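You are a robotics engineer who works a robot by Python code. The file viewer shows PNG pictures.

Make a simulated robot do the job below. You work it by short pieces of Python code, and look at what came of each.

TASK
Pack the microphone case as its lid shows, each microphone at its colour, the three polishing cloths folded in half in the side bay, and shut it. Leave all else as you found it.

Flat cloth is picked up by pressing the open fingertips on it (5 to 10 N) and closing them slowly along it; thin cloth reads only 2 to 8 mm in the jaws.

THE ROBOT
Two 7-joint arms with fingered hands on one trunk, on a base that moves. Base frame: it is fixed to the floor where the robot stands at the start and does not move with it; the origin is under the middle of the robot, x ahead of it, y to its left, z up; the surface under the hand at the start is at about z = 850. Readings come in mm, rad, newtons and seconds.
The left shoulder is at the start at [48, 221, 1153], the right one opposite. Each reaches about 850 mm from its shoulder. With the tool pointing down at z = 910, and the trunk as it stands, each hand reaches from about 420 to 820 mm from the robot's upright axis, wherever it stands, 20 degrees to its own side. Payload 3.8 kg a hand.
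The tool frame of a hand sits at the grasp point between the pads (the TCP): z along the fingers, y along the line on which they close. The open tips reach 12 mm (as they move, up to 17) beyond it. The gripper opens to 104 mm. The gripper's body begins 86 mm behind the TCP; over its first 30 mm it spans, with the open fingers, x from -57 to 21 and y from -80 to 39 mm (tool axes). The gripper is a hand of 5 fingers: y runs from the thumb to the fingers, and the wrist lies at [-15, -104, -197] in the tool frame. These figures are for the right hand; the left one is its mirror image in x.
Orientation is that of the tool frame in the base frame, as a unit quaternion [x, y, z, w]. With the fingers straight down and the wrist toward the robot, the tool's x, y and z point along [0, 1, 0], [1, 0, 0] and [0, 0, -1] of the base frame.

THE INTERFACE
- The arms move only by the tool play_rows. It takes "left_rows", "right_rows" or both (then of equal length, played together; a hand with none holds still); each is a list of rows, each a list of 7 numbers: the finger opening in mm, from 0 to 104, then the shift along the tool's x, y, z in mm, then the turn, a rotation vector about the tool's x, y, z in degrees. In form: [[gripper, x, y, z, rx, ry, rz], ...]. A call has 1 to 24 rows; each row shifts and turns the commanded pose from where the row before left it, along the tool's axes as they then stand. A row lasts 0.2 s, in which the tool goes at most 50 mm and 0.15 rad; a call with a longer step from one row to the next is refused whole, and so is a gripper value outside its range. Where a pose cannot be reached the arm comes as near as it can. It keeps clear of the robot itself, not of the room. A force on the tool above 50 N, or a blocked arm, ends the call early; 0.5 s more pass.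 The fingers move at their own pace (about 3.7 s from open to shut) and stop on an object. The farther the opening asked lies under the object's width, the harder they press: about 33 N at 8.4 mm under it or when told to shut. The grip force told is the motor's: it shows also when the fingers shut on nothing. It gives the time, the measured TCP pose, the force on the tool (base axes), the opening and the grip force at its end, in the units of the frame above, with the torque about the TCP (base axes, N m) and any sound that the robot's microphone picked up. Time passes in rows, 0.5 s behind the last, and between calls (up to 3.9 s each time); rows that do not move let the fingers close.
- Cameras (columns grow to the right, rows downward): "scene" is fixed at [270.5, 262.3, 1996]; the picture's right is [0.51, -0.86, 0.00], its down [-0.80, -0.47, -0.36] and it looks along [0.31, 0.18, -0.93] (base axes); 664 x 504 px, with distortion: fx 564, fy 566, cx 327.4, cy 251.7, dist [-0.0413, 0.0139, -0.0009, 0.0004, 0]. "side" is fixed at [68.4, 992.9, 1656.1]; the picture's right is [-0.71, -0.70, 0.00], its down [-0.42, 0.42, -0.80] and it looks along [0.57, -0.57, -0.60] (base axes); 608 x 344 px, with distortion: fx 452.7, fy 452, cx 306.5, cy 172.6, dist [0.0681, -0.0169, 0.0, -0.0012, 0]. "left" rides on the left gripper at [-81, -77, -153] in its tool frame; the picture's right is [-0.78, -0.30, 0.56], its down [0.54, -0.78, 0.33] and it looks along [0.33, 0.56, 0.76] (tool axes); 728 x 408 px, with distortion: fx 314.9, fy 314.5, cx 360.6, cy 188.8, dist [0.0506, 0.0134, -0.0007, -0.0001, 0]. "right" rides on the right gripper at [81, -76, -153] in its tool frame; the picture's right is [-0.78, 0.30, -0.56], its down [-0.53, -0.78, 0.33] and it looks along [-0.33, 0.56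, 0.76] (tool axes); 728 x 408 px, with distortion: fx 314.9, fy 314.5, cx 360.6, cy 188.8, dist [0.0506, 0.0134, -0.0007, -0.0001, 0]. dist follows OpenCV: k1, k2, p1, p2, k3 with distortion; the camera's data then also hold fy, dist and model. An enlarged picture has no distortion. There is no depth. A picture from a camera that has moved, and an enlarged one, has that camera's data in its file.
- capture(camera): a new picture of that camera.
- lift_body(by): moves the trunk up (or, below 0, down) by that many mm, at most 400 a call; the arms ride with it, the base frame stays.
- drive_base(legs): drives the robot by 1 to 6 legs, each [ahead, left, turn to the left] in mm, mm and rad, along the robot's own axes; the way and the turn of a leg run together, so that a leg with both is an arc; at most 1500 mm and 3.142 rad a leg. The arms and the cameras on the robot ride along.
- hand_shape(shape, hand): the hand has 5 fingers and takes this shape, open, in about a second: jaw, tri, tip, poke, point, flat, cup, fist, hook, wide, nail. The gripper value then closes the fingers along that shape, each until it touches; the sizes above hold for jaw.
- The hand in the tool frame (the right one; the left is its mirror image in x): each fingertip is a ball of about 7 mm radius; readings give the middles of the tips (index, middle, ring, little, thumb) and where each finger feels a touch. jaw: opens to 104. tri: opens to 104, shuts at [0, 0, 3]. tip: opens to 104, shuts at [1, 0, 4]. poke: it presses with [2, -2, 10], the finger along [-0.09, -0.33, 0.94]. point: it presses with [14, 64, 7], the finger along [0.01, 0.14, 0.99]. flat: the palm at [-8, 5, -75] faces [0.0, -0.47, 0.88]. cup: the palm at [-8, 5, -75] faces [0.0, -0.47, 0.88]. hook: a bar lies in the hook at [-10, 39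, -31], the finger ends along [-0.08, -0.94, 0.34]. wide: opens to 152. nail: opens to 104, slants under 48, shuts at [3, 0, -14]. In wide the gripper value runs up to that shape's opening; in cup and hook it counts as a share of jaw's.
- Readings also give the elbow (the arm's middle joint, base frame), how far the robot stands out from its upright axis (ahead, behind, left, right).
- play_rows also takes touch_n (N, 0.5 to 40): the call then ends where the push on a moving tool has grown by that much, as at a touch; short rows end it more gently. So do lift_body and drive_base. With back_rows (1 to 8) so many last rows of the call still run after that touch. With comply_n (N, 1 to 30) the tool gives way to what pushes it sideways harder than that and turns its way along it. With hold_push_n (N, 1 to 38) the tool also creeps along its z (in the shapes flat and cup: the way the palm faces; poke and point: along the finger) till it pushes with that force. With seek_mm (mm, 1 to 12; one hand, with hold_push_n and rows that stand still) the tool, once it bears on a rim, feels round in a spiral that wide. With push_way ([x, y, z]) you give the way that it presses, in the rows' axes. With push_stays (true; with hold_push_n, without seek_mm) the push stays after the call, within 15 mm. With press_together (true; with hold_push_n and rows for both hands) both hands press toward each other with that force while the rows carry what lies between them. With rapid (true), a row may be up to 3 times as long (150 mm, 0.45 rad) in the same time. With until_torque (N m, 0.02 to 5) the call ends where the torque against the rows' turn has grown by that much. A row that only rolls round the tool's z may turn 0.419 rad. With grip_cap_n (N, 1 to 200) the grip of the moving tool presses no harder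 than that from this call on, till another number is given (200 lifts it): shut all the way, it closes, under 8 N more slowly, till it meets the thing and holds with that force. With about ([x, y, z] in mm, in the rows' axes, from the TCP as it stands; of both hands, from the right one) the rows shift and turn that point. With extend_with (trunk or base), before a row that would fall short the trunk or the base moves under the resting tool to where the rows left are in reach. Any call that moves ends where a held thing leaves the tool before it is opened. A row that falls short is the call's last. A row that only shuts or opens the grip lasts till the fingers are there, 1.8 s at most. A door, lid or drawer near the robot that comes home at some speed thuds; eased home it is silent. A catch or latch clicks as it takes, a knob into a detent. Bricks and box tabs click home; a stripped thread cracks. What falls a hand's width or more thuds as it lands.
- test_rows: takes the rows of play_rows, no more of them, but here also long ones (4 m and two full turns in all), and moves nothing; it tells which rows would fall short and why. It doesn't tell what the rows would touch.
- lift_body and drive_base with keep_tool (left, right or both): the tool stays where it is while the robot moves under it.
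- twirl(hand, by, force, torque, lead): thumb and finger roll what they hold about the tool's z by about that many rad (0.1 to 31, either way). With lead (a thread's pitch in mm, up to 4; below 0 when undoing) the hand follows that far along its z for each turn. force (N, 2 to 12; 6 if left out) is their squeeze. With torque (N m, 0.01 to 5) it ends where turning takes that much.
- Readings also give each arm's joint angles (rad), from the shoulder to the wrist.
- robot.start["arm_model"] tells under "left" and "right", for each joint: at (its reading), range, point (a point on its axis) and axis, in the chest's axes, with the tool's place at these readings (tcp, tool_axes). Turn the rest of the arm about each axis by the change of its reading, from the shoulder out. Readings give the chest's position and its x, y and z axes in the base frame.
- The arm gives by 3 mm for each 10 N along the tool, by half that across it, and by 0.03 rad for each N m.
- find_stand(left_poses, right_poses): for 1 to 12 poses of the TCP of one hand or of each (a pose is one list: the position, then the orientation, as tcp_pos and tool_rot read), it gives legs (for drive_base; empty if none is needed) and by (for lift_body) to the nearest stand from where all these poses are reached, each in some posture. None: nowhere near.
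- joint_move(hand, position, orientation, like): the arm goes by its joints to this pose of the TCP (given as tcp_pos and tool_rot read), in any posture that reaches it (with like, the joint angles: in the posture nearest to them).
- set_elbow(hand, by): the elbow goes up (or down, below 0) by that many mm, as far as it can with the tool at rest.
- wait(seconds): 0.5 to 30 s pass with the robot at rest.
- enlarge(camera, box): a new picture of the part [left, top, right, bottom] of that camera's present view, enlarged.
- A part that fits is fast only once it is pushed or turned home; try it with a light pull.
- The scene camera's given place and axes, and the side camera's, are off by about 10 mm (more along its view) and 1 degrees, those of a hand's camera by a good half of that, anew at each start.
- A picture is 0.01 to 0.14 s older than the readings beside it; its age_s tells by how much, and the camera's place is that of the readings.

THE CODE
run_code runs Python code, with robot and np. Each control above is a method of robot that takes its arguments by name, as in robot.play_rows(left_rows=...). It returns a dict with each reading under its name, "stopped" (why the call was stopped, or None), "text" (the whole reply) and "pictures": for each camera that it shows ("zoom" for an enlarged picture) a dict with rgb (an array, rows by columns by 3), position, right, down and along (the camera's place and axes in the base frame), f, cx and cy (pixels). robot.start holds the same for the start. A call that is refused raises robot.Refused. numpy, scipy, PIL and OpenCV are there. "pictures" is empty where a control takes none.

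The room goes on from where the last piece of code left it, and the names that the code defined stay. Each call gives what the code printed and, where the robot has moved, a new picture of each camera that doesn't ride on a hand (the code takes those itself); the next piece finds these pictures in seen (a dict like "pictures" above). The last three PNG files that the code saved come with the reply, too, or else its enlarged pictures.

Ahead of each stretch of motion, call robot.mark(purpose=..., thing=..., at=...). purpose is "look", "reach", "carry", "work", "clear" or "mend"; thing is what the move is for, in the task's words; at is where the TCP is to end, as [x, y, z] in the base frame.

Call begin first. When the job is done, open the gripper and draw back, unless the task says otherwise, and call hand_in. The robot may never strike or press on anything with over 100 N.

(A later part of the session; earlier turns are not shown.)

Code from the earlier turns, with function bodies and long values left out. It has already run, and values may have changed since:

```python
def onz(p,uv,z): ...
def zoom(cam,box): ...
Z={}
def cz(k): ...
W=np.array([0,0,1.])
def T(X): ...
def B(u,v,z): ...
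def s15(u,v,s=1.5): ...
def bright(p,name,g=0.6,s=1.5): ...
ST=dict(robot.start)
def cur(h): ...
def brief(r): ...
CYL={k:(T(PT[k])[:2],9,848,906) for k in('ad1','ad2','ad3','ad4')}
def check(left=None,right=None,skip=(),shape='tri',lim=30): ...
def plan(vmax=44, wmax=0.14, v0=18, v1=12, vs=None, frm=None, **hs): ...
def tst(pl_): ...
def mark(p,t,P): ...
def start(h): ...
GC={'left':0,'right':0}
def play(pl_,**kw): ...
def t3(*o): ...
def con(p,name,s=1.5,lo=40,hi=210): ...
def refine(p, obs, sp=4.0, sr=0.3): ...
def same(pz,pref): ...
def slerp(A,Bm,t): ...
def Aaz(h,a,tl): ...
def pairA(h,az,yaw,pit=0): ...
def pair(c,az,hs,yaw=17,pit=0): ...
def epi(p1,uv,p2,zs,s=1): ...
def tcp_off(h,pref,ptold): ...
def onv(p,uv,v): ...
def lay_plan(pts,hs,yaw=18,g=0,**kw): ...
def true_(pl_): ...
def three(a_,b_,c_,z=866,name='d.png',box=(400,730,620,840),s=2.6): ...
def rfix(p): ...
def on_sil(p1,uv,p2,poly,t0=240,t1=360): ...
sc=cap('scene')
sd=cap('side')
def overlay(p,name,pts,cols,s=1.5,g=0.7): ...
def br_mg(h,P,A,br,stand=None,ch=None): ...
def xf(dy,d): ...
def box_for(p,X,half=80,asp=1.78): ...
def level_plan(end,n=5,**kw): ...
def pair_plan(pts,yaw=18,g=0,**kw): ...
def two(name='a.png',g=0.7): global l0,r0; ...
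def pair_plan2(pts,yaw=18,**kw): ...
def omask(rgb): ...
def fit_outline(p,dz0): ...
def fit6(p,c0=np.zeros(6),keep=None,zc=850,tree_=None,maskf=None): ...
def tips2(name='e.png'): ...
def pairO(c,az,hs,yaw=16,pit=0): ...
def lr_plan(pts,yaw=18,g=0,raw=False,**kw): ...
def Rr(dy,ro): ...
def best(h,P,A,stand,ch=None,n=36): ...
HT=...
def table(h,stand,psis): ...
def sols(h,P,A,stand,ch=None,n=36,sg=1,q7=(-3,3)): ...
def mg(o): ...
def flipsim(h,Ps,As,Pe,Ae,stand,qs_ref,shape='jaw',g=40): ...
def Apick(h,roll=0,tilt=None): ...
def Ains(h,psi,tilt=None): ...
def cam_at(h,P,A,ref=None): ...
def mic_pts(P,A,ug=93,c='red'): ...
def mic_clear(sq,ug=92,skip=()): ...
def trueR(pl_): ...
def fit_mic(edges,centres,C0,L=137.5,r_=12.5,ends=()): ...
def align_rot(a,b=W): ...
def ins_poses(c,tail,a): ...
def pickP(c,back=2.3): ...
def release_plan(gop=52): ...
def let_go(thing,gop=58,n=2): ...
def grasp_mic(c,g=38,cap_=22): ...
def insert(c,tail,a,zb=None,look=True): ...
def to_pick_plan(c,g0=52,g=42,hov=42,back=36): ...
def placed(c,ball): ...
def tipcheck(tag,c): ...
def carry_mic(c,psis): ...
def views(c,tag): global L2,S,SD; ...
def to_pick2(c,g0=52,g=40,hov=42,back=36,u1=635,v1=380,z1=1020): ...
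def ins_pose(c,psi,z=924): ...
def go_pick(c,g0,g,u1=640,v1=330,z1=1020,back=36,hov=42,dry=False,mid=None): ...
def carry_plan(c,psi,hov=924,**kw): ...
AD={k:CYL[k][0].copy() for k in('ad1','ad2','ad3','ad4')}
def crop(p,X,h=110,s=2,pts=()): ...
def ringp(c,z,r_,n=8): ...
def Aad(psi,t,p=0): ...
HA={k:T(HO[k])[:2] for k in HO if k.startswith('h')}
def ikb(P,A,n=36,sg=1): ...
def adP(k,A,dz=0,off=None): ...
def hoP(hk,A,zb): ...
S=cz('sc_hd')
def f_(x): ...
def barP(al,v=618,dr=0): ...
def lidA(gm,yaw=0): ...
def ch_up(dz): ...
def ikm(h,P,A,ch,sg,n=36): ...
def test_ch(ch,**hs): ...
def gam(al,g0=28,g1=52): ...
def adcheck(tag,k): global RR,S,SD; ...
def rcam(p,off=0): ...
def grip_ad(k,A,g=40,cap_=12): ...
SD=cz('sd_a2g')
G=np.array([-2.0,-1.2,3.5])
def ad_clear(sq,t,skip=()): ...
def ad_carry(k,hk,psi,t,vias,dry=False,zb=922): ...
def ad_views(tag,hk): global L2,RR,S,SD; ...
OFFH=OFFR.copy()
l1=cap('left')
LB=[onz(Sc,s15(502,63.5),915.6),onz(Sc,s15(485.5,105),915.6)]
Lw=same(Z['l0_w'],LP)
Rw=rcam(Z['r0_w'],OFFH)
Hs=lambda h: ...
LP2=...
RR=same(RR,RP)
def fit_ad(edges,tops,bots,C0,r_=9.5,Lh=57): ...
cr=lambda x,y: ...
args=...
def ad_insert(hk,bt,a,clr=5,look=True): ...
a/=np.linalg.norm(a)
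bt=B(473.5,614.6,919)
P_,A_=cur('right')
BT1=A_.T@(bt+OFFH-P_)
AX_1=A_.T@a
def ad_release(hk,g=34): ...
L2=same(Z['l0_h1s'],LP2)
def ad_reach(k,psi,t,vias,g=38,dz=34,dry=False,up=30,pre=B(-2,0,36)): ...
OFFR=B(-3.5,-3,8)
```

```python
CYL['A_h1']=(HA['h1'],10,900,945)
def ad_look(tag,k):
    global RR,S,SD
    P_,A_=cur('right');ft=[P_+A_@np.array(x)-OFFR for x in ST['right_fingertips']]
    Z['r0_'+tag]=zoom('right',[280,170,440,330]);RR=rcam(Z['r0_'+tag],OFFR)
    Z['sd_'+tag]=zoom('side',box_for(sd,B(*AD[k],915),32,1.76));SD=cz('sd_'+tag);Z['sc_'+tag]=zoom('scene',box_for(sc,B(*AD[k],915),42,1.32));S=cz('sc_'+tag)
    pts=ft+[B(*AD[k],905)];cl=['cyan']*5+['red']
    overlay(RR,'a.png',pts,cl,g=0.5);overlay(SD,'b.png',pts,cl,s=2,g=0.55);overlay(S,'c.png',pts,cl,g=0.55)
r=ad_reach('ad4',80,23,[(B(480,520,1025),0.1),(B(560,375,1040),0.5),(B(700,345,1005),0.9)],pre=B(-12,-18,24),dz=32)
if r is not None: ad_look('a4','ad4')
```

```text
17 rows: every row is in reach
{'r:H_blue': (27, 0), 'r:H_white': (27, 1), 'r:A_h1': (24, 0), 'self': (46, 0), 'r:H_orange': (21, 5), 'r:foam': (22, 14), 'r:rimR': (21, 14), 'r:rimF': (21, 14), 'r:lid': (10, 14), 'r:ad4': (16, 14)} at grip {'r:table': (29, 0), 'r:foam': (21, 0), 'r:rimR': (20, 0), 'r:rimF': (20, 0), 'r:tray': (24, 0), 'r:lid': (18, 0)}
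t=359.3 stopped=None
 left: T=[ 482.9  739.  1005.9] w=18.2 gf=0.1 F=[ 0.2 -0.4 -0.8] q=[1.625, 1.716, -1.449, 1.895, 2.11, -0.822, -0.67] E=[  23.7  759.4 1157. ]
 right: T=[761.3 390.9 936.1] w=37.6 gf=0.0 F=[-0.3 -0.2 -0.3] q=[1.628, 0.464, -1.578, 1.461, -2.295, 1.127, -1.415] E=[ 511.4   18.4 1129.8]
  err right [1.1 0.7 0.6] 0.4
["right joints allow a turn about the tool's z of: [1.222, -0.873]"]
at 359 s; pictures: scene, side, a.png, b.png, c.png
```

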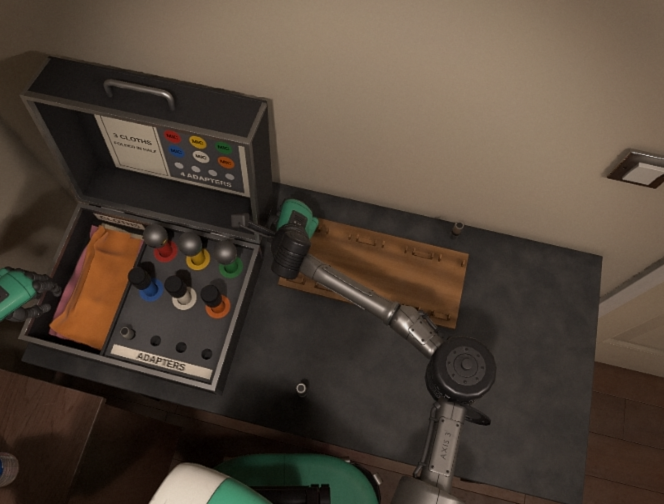

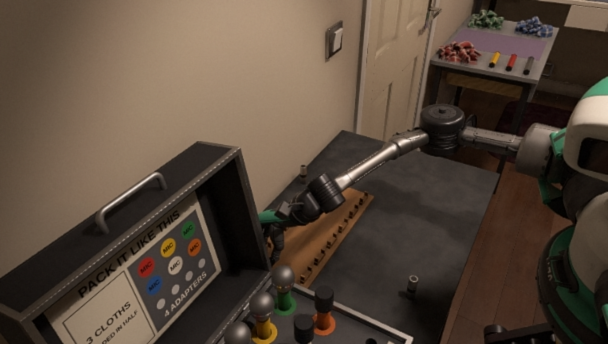

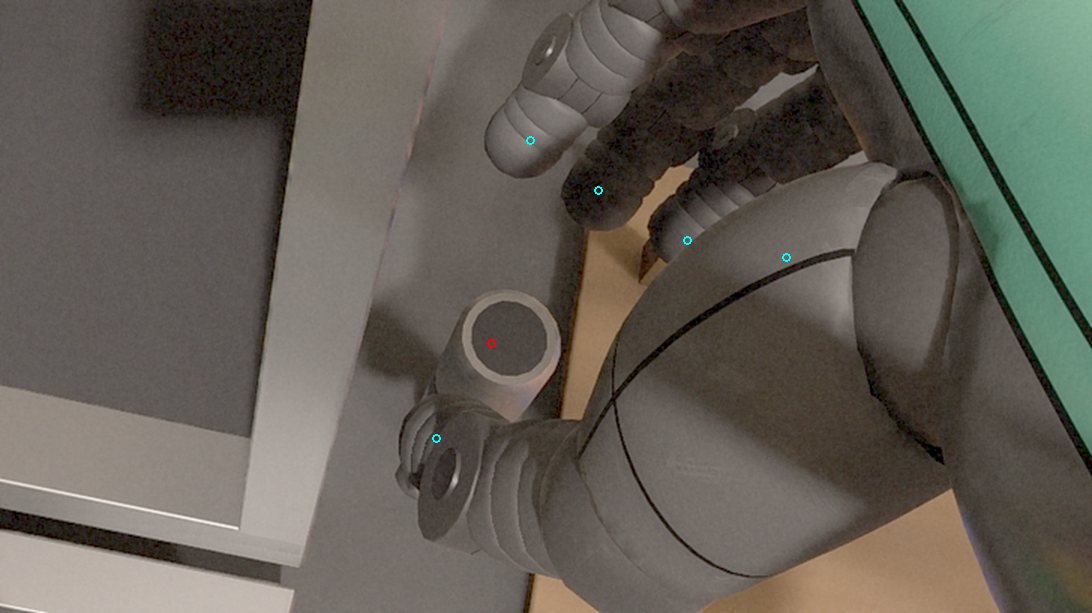

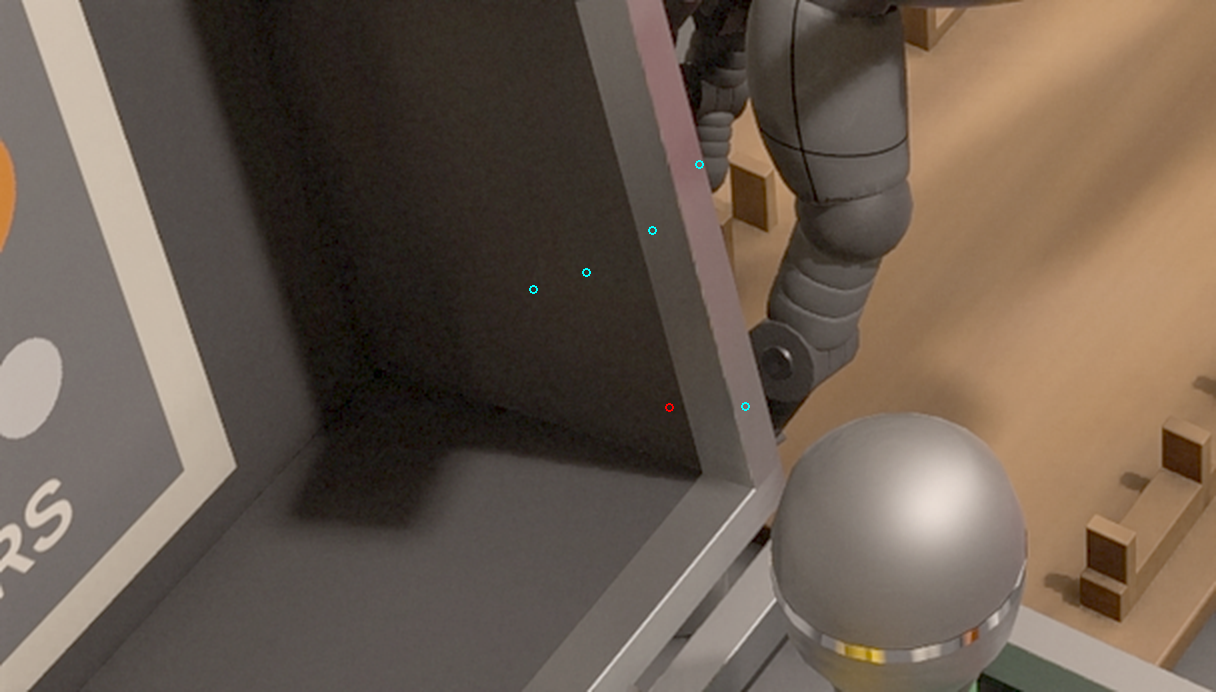

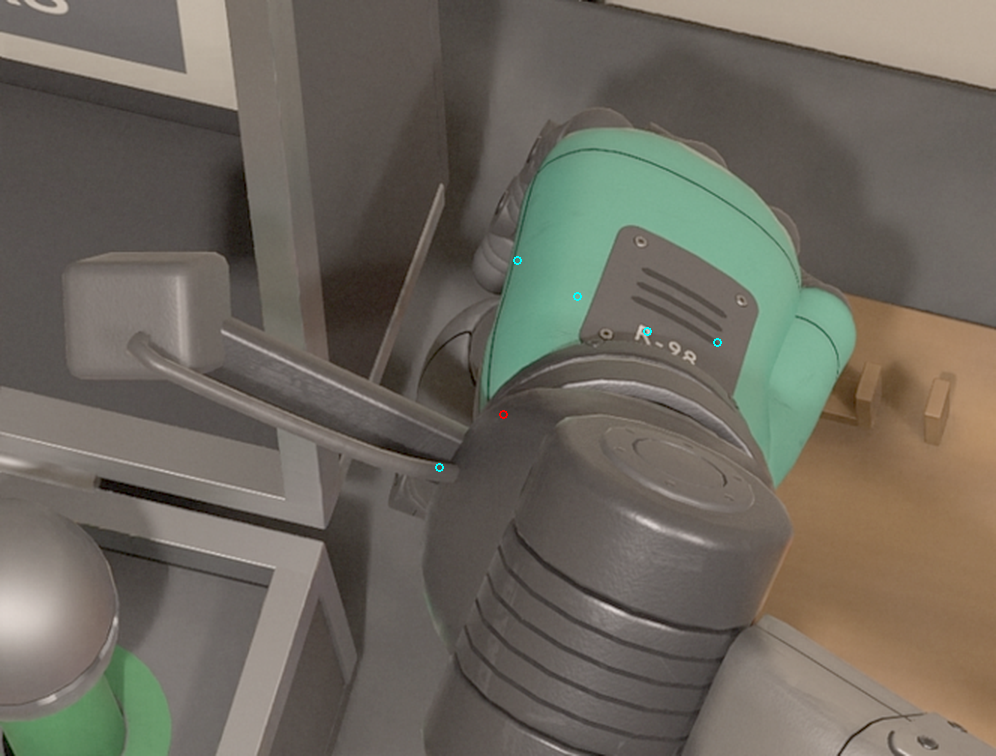

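```python
X=onz(RR,s15(509,338),905);OFFR=OFFR+(X-B(*AD['ad4'],905));print(T(OFFR))
A4=Aad(80,23);r=grip_ad('ad4',A4,34)
Z['r0_a4g']=zoom('right',[280,170,440,330]);bright(Z['r0_a4g'],'a.png',0.5)
```

```text
[-1.7 -5.9  8. ]
4 rows: every row is in reach
t=360.5 stopped=None
 left: T=[ 482.8  738.9 1006. ] w=18.2 gf=0.0 F=[-0.  -0.5 -1. ] q=[1.625, 1.714, -1.449, 1.895, 2.11, -0.822, -0.67] E=[  23.7  759.4 1157. ]
 right: T=[761.5 386.8 904. ] w=35.7 gf=0.1 F=[-0.1 -0.2 -0.3] q=[1.578, 0.471, -1.602, 1.454, -2.346, 1.073, -1.381] E=[ 509.6   15.6 1116.1]
  err right [-0.6 -0.5  0.5] 0.2
["right joints allow a turn about the tool's z of: [1.222, -0.873]"]
t=362.6 stopped=None
 left: T=[ 482.7  738.9 1006. ] w=18.2 gf=0.0 F=[ 0.2 -0.4 -0.7] q=[1.625, 1.714, -1.449, 1.895, 2.11, -0.822, -0.67] E=[  23.7  759.4 1157. ]
 right: T=[761.4 387.1 904.2] w=11.4 gf=9.9 F=[ 0.1 -0.3  0. ] q=[1.578, 0.471, -1.602, 1.452, -2.346, 1.075, -1.381] E=[ 509.6   15.6 1116.1]
[[5.6, 12.9, 4.0], [-11.4, 12.1, 3.9], [-27.8, 5.9, -0.1], [-42.3, 9.4, -12.0], [-1.1, -13.2, 2.9]] [[4.0, 8.4, 3.1], [-8.0, 6.8, 4.7], None, None, [-0.1, -8.7, 1.7]]
at 363 s; pictures: scene, side, a.png
```

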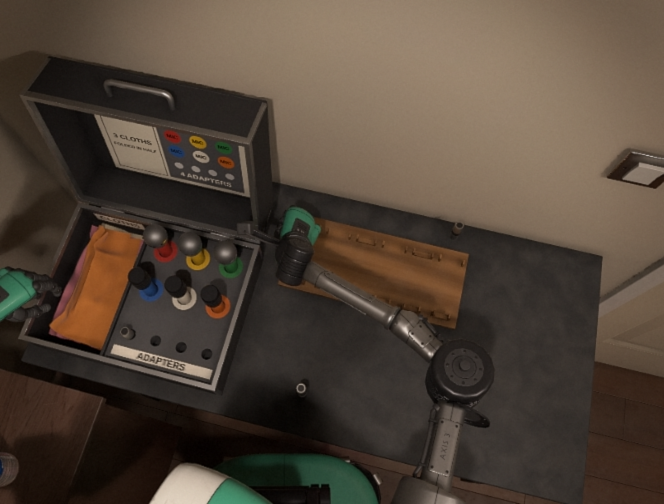

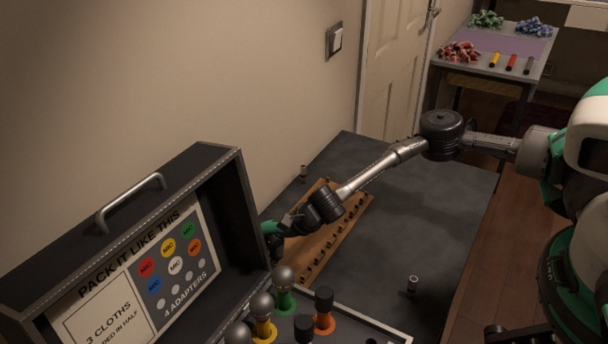

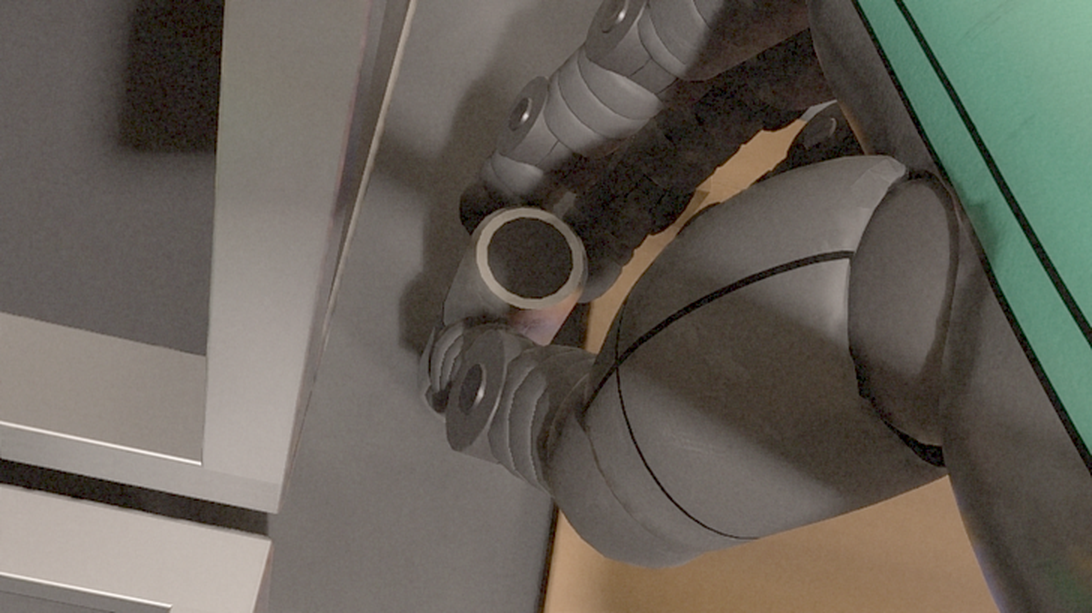

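```python
OFFH=B(0,-3.2,8)
r=ad_carry('ad4','h2',98,23,[(B(715,350,965),0.15),(B(570,360,1000),0.6),(B(485,450,1003),0.95)],zb=924)
def ad_views(tag,hk):
    global L2,RR,Lw,Rw
    X=B(*HA[hk],935)
    Z['l0_'+tag]=zoom('left',box_for(l1,X,60,1.3));Z['r0_'+tag]=zoom('right',[260,180,420,340]);Z['r0_w'+tag]=zoom('right',[120,150,520,408])
    L2=same(Z['l0_'+tag],LP2);RR=rcam(Z['r0_'+tag],OFFH);Rw=rcam(Z['r0_w'+tag],OFFH)
    pts=[B(*HA[h],915.4) for h in HA]+LB+[B(*HA[hk],z) for z in(921,981)];cl=['red']*6+['cyan']*2
    overlay(L2,'a.png',pts,cl,g=0.55);overlay(Rw,'b.png',pts,cl,g=0.55,s=2);overlay(RR,'c.png',pts,cl,g=0.55)
if r is not None: ad_views('h2','h2')
```

```text
16 rows: every row is in reach
{'r:lid': (15, 0)} {'lid': (20, 0), 'rimR': (15, 8), 'foam': (4, 13)}
t=366.2 stopped=None
 left: T=[ 482.7  738.9 1006.1] w=18.2 gf=0.1 F=[ 0.  -0.2 -0.6] q=[1.625, 1.716, -1.449, 1.895, 2.11, -0.822, -0.67] E=[  23.7  759.4 1157. ]
 right: T=[478.9 559.3 981. ] w=11.4 gf=11.9 F=[-0.2 -0.3 -0.6] q=[1.724, 0.031, -1.571, 1.777, -2.283, 1.438, -1.091] E=[ 499.   143.4 1158. ]
  err right [0.5 1.6 1.5] 0.3
["right joints allow a turn about the tool's z of: [1.571, -1.396]"]
[[5.7, 12.0, 3.3], [-11.4, 12.1, 3.9], [-27.8, 5.9, -0.1], [-42.3, 9.4, -12.0], [-1.1, -13.2, 2.9]] [[4.2, 8.7, 2.6], [-7.5, 7.8, 5.1], None, None, [-0.3, -8.9, 2.5]]
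at 366 s; pictures: scene, side, a.png, b.png, c.png
```

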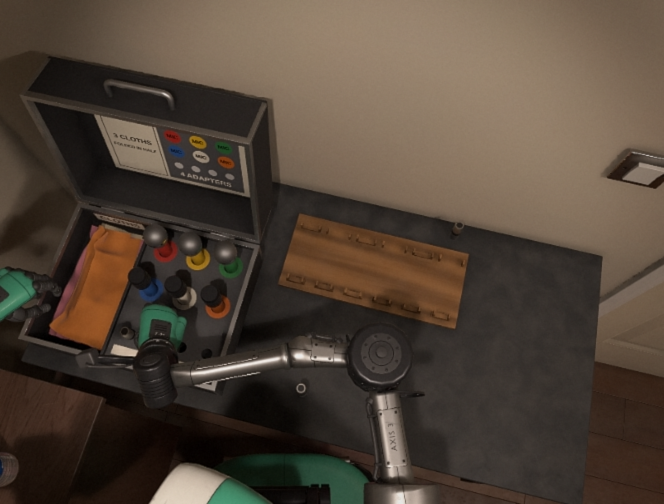

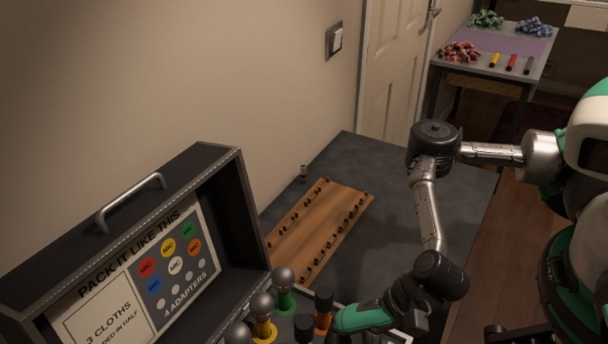

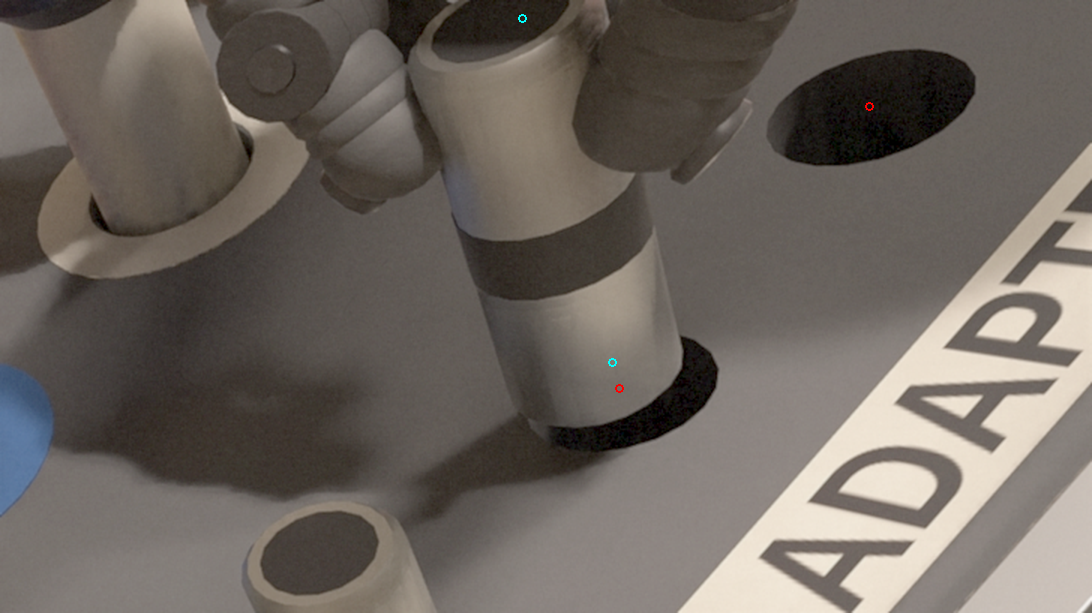

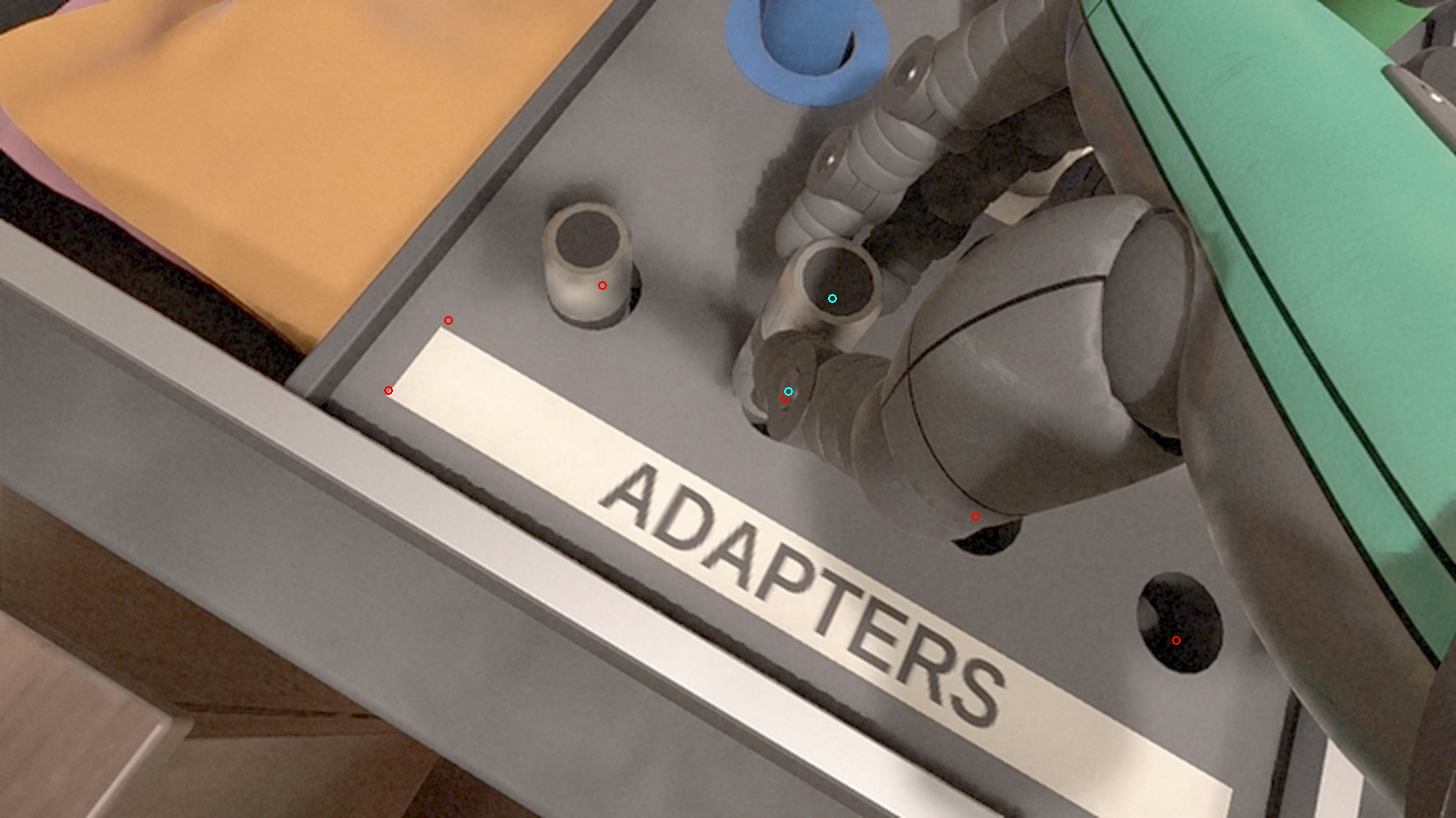

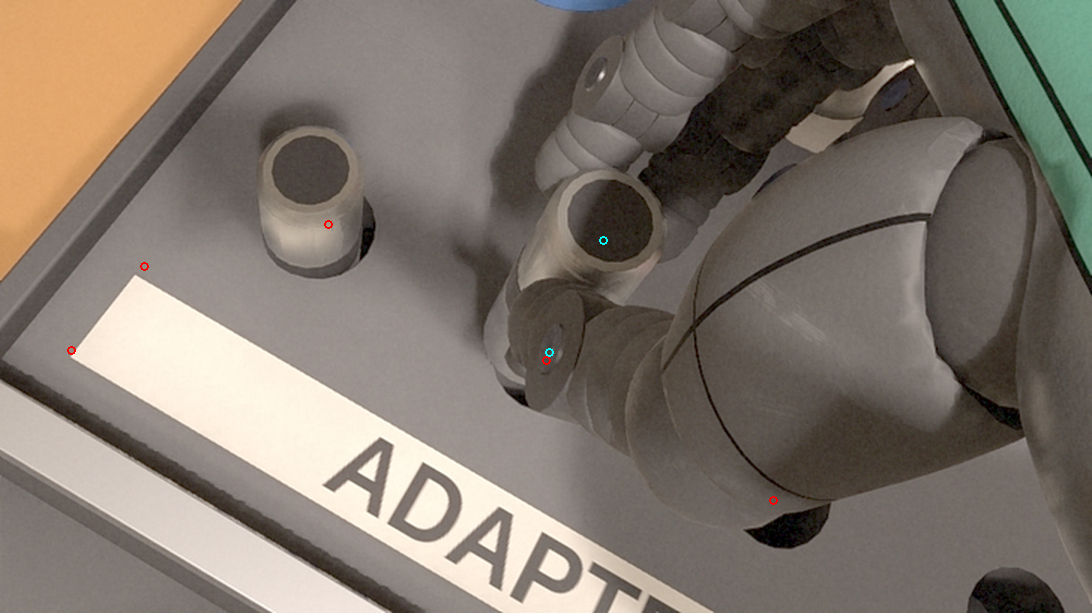

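```python
RP=refine(Rw,[(LB[0],s15(441,326,2)),(LB[1],s15(387,395,2)),(Hs('h4'),s15(1180,623,2)),(Hs('h1'),s15(593,283,2)),(B(*HT['blue'],915.4),s15(807,37,2))],sp=10,sr=2)
RR=same(RR,RP)
bt,a=fit_ad([(L2,s15(*x)) for x in[(442,165),(510,385),(643,180),(679,330)]]+[(RR,s15(*x)) for x in[(545,215),(495,305),(638,290)]],[(L2,s15(500,19)),(RR,s15(609.5,219))],[(L2,s15(*x)) for x in[(521,409),(545,424),(580,427),(620,418),(660,395)]]+[(RR,s15(*x)) for x in[(485,340),(490,365),(505,385)]],B(*HA['h2'],981),Lh=60)
print(T(bt)[:2]-HA['h2'])
for zt in(979,982): print(zt,T(onz(L2,s15(500,19),zt)),T(onz(L2,s15(599,374),zt-60)), T(onz(RR,s15(609.5,219),zt)),T(onz(RR,s15(533,343),zt-60)))
P_,A_=cur('right');print('cam in tool',A_.T@(RP['position']+OFFH-P_))
```

```text
shift [  4.7 -11.5   0.9] [-0.1 -1.9  2.4] res 2.0
top [483.5 555.9 979. ] bottom [477.9 562.2 919.6] tilt [ 5.4 -6.2] r 9.7 res [ 0.2  0.2 -0.5 -0.5 -0.2 -0.1  0.6  0.6  0.7  0.1 -0.   0.4  0.1 -0.1 -0.1  0.  -0.2 -0.8 -0.2  0.5  1.3]
[0.6 1.9]
979 [481.6 558.4 979. ] [478.9 561.2 919. ] [482.5 556.1 979. ] [477.2 561.7 919. ]
982 [478.9 561.5 982. ] [477.  563.3 922. ] [481.3 555.9 982. ] [476.3 561.4 922. ]
cam in tool [  61.9  -76.1 -173.3]
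at 366 s; pictures: none, as the robot has not moved
```

```python
a=B(np.radians(2.6),np.radians(-2.7),1);a/=np.linalg.norm(a);bt=B(477.7,562.2,920)
P_,A_=cur('right');BT2=A_.T@(bt+OFFH-P_);AX_2=A_.T@a;print(BT1,BT2,AX_1*100,AX_2*100)
r=ad_insert('h2',bt,a)
```

```text
[-15.   -4.7  48.2] [-20.9  -0.9  48.7] [ 29.6   3.4 -95.5] [ 34.3   3.3 -93.9]
foot z 885 {'r:foam': (5, 0), 'r:A_h1': (22, 0), 'r:rimN': (20, 1)} [475.7 560.3 946.1]
10 rows: every row is in reach
t=368.7 stopped=None
 left: T=[ 482.8  738.9 1006. ] w=18.2 gf=0.2 F=[ 0.1 -0.3 -0.6] q=[1.625, 1.716, -1.449, 1.895, 2.11, -0.822, -0.67] E=[  23.7  759.4 1157. ]
 right: T=[475.7 559.6 945.5] w=11.0 gf=12.0 F=[ 0.4 -1.2 -0.1] q=[1.707, -0.014, -1.655, 1.756, -2.344, 1.443, -1.059] E=[ 494.4  156.4 1150.1]
  err right [ 0.1 -0.7 -0.6] 0.2
["right joints allow a turn about the tool's z of: [1.396, -2.793]"]
at 369 s; pictures: scene, side, a.png
```

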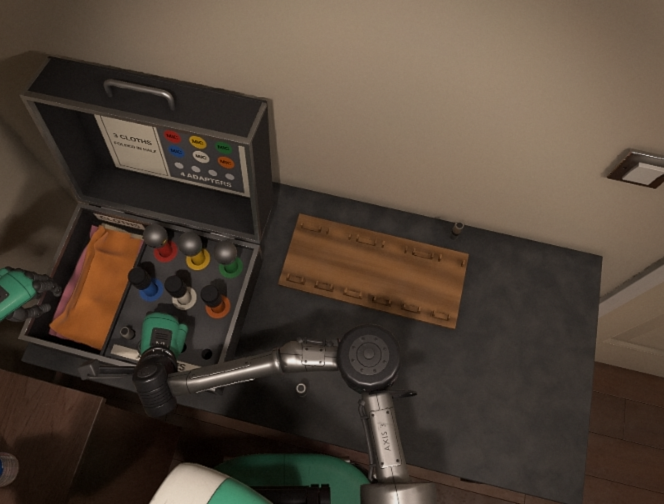

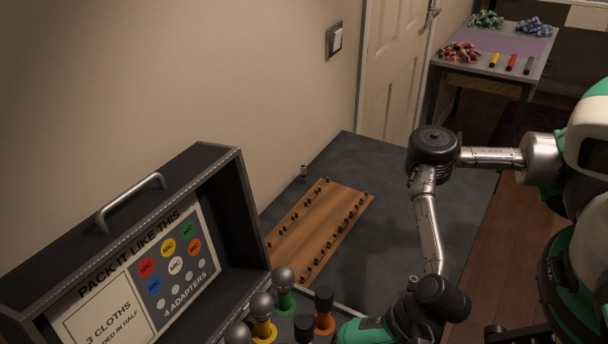

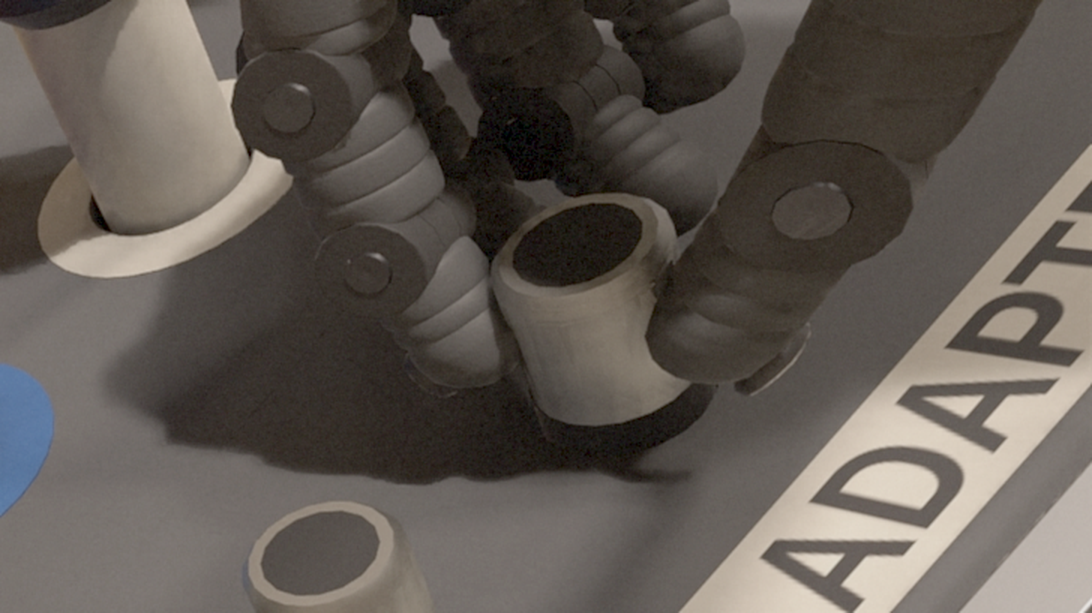

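```python
r=ad_release('h2');CYL['A_h2']=(HA['h2'],10,900,945)
OFFR=B(-4.5,-2.5,8)
for psi,t in((10,26),(10,30),(18,30),(0,32)):
    print(psi,t,end=' ');ad_reach('ad1',psi,t,[(B(485,470,1018),0.05),(B(590,300,1025),0.4),(B(770,100,990),0.85)],dry=True,pre=B(-28,8,22),dz=32)
```

```text
t=370.3 stopped=None
 left: T=[ 482.7  739.  1006. ] w=18.2 gf=0.1 F=[ 0.2 -0.6 -0.5] q=[1.625, 1.716, -1.449, 1.895, 2.11, -0.822, -0.67] E=[  23.7  759.4 1157. ]
 right: T=[475.7 559.9 945.6] w=32.7 gf=0.0 F=[-0.3 -0.3 -0.1] q=[1.707, -0.014, -1.655, 1.756, -2.344, 1.443, -1.059] E=[ 494.4  156.4 1150.1]
[]
10 26 21 rows: every row is in reach
{'r:H_white': (27, 0), 'r:A_h2': (26, 0), 'self': (99, 0), 'r:H_orange': (25, 3), 'r:wall': (12, 18), 'r:ad1': (16, 18)} at grip {'r:wall': (12, 0), 'r:table': (27, 0), 'r:tray': (27, 0)}
10 30 21 rows: every row is in reach
{'r:H_white': (27, 0), 'r:A_h2': (26, 0), 'self': (99, 0), 'r:H_orange': (25, 3), 'r:wall': (13, 18), 'r:ad1': (16, 18)} at grip {'r:wall': (13, 0), 'r:table': (26, 0), 'r:tray': (25, 0)}
18 30 21 rows: every row is in reach
{'r:H_white': (27, 0), 'r:A_h2': (26, 0), 'self': (99, 0), 'r:H_orange': (25, 3), 'r:wall': (9, 18), 'r:ad1': (16, 18)} at grip {'r:wall': (9, 0), 'r:table': (26, 0), 'r:tray': (26, 0)}
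0 32 21 rows: every row is in reach
{'r:H_white': (27, 0), 'r:A_h2': (26, 0), 'self': (99, 0), 'r:H_orange': (25, 3), 'r:wall': (17, 18), 'r:ad1': (16, 18)} at grip {'r:wall': (17, 0), 'r:table': (25, 0), 'r:tray': (23, 0)}
at 370 s; pictures: scene, side
```

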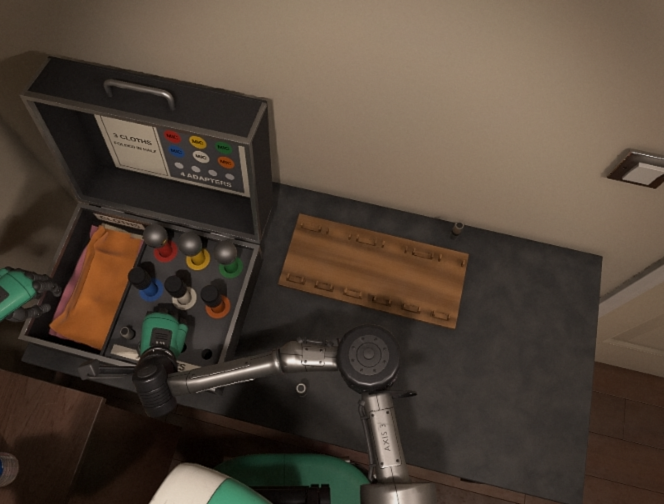

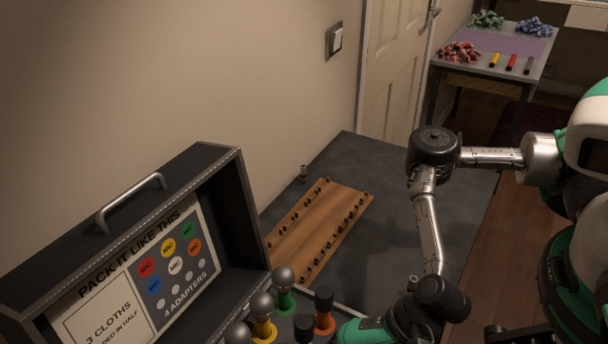

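```python
r=ad_reach('ad1',8,27,[(B(485,470,1018),0.05),(B(590,300,1025),0.4),(B(770,100,990),0.85)],pre=B(-28,8,22),dz=32)
if r is not None: ad_look('a1','ad1')
```

```text
21 rows: every row is in reach
{'r:H_white': (27, 0), 'r:A_h2': (26, 0), 'self': (99, 0), 'r:H_orange': (25, 3), 'r:wall': (13, 18), 'r:ad1': (16, 18)} at grip {'r:wall': (13, 0), 'r:table': (27, 0), 'r:tray': (26, 0)}
t=374.7 stopped=None
 left: T=[ 482.9  738.8 1006. ] w=18.2 gf=0.0 F=[ 0.  -0.3 -1. ] q=[1.623, 1.714, -1.452, 1.894, 2.11, -0.82, -0.672] E=[  23.5  759.2 1157.9]
 right: T=[864.4  24.  936.3] w=36.5 gf=0.0 F=[-0.5 -0.2 -0.4] q=[1.63, 0.812, -1.595, 1.278, -2.379, 1.536, -0.778] E=[ 482.5  -79.5 1135.9]
  err right [-0.6 -1.8  0.8] 0.3
["right joints allow a turn about the tool's z of: [1.047, -1.745]"]
at 375 s; pictures: scene, side, a.png, b.png, c.png
```

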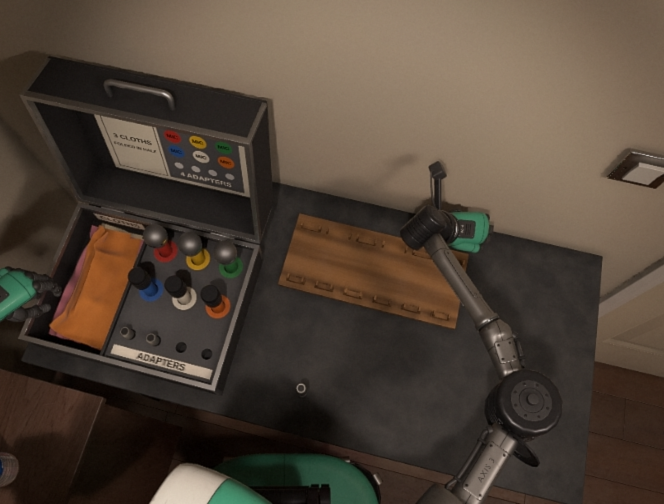

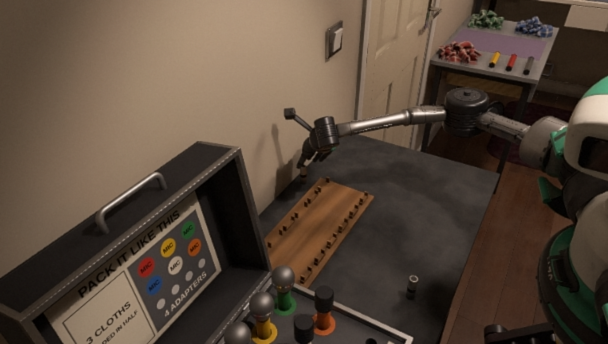

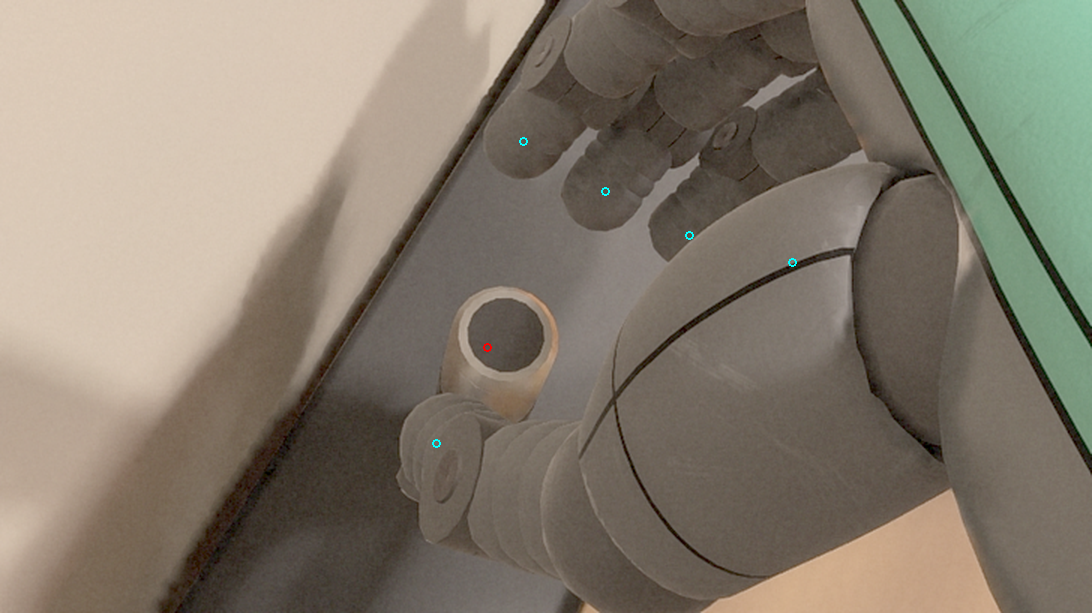

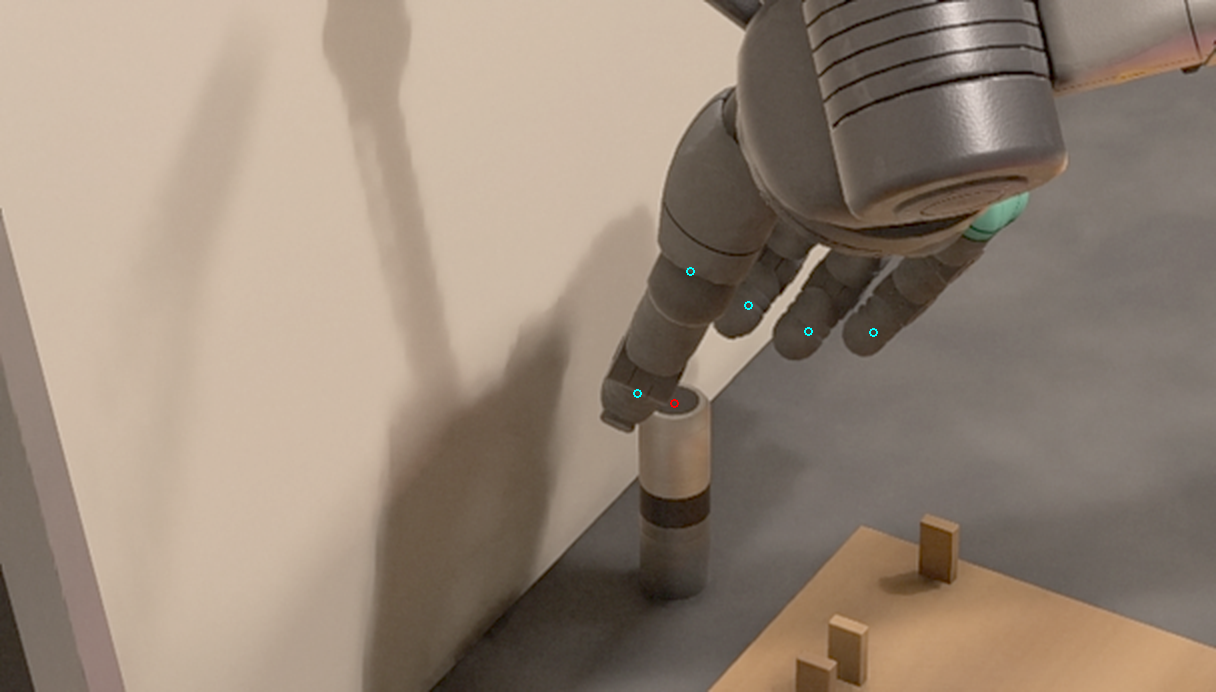

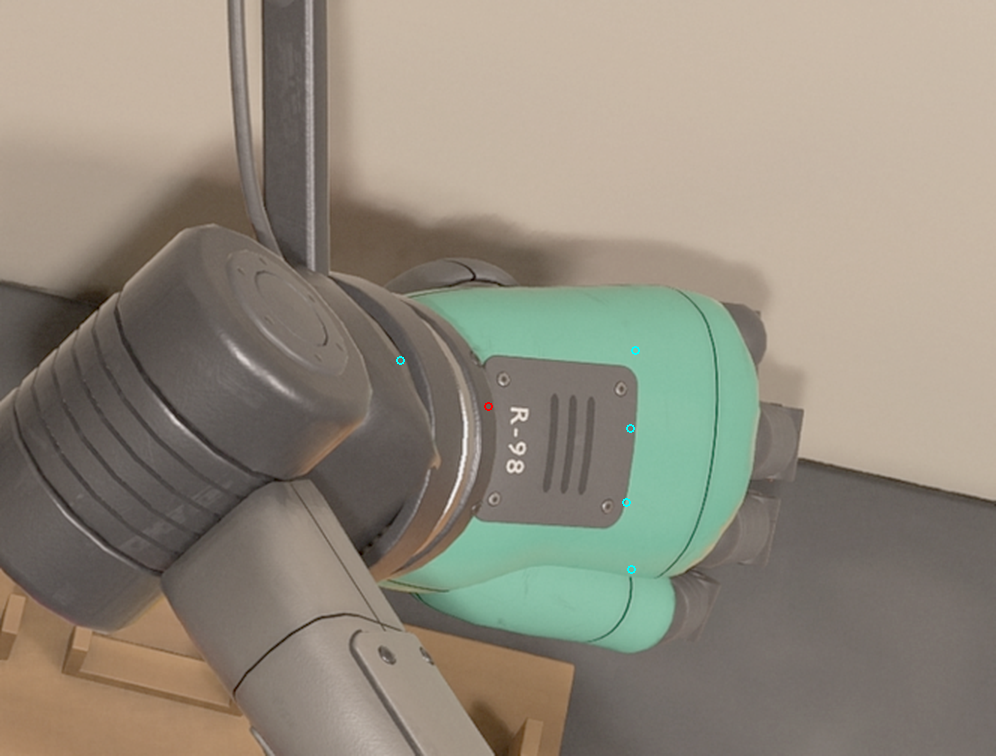

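```python
X=onz(RR,s15(506,334),905);OFFR=OFFR+(X-B(*AD['ad1'],905));print(T(OFFR))
A1_=Aad(8,27);r=grip_ad('ad1',A1_,34)
Z['r0_a1g']=zoom('right',[280,170,440,330]);bright(Z['r0_a1g'],'a.png',0.5)
Z['sd_a1g']=zoom('side',box_for(sd,B(*AD['ad1'],890),32,1.76));overlay(cz('sd_a1g'),'b.png',ringp(AD['ad1'],845,9.5)+ringp(AD['ad1'],905,8),['cyan']*18,s=2,g=0.55)
```

```text
[-6.  -6.3  8. ]
4 rows: every row is in reach
t=376.0 stopped=None
 left: T=[ 482.8  738.9 1006. ] w=18.2 gf=0.1 F=[ 0.  -0.2 -0.6] q=[1.623, 1.714, -1.452, 1.894, 2.11, -0.82, -0.672] E=[  23.5  759.2 1157.9]
 right: T=[863.3  22.8 903.5] w=34.6 gf=0.0 F=[-0.5 -0.5 -0.3] q=[1.578, 0.808, -1.607, 1.262, -2.395, 1.484, -0.74] E=[ 482.   -78.1 1124. ]
  err right [-0.1  0.8 -0. ] 0.3
["right joints allow a turn about the tool's z of: [1.047, -2.094]"]
t=377.8 stopped=None
 left: T=[ 482.7  738.9 1006. ] w=18.2 gf=0.0 F=[ 0.1 -0.2 -0.5] q=[1.623, 1.714, -1.452, 1.894, 2.11, -0.82, -0.672] E=[  23.5  759.2 1157.9]
 right: T=[862.2  22.6 903.7] w=11.0 gf=8.4 F=[-1.3 -0.6  0. ] q=[1.578, 0.81, -1.607, 1.265, -2.395, 1.485, -0.738] E=[ 481.8  -79.2 1124.1]
[[5.0, 14.1, 4.1], [-10.8, 10.7, 4.5], [-28.1, 5.8, 0.5], [-41.2, 8.5, -11.8], [1.4, -13.7, 3.8]] [[4.1, 9.4, 2.5], [-8.0, 6.0, 7.1], None, None, [-0.1, -8.5, 2.3]]
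at 378 s; pictures: scene, side, a.png, b.png
```

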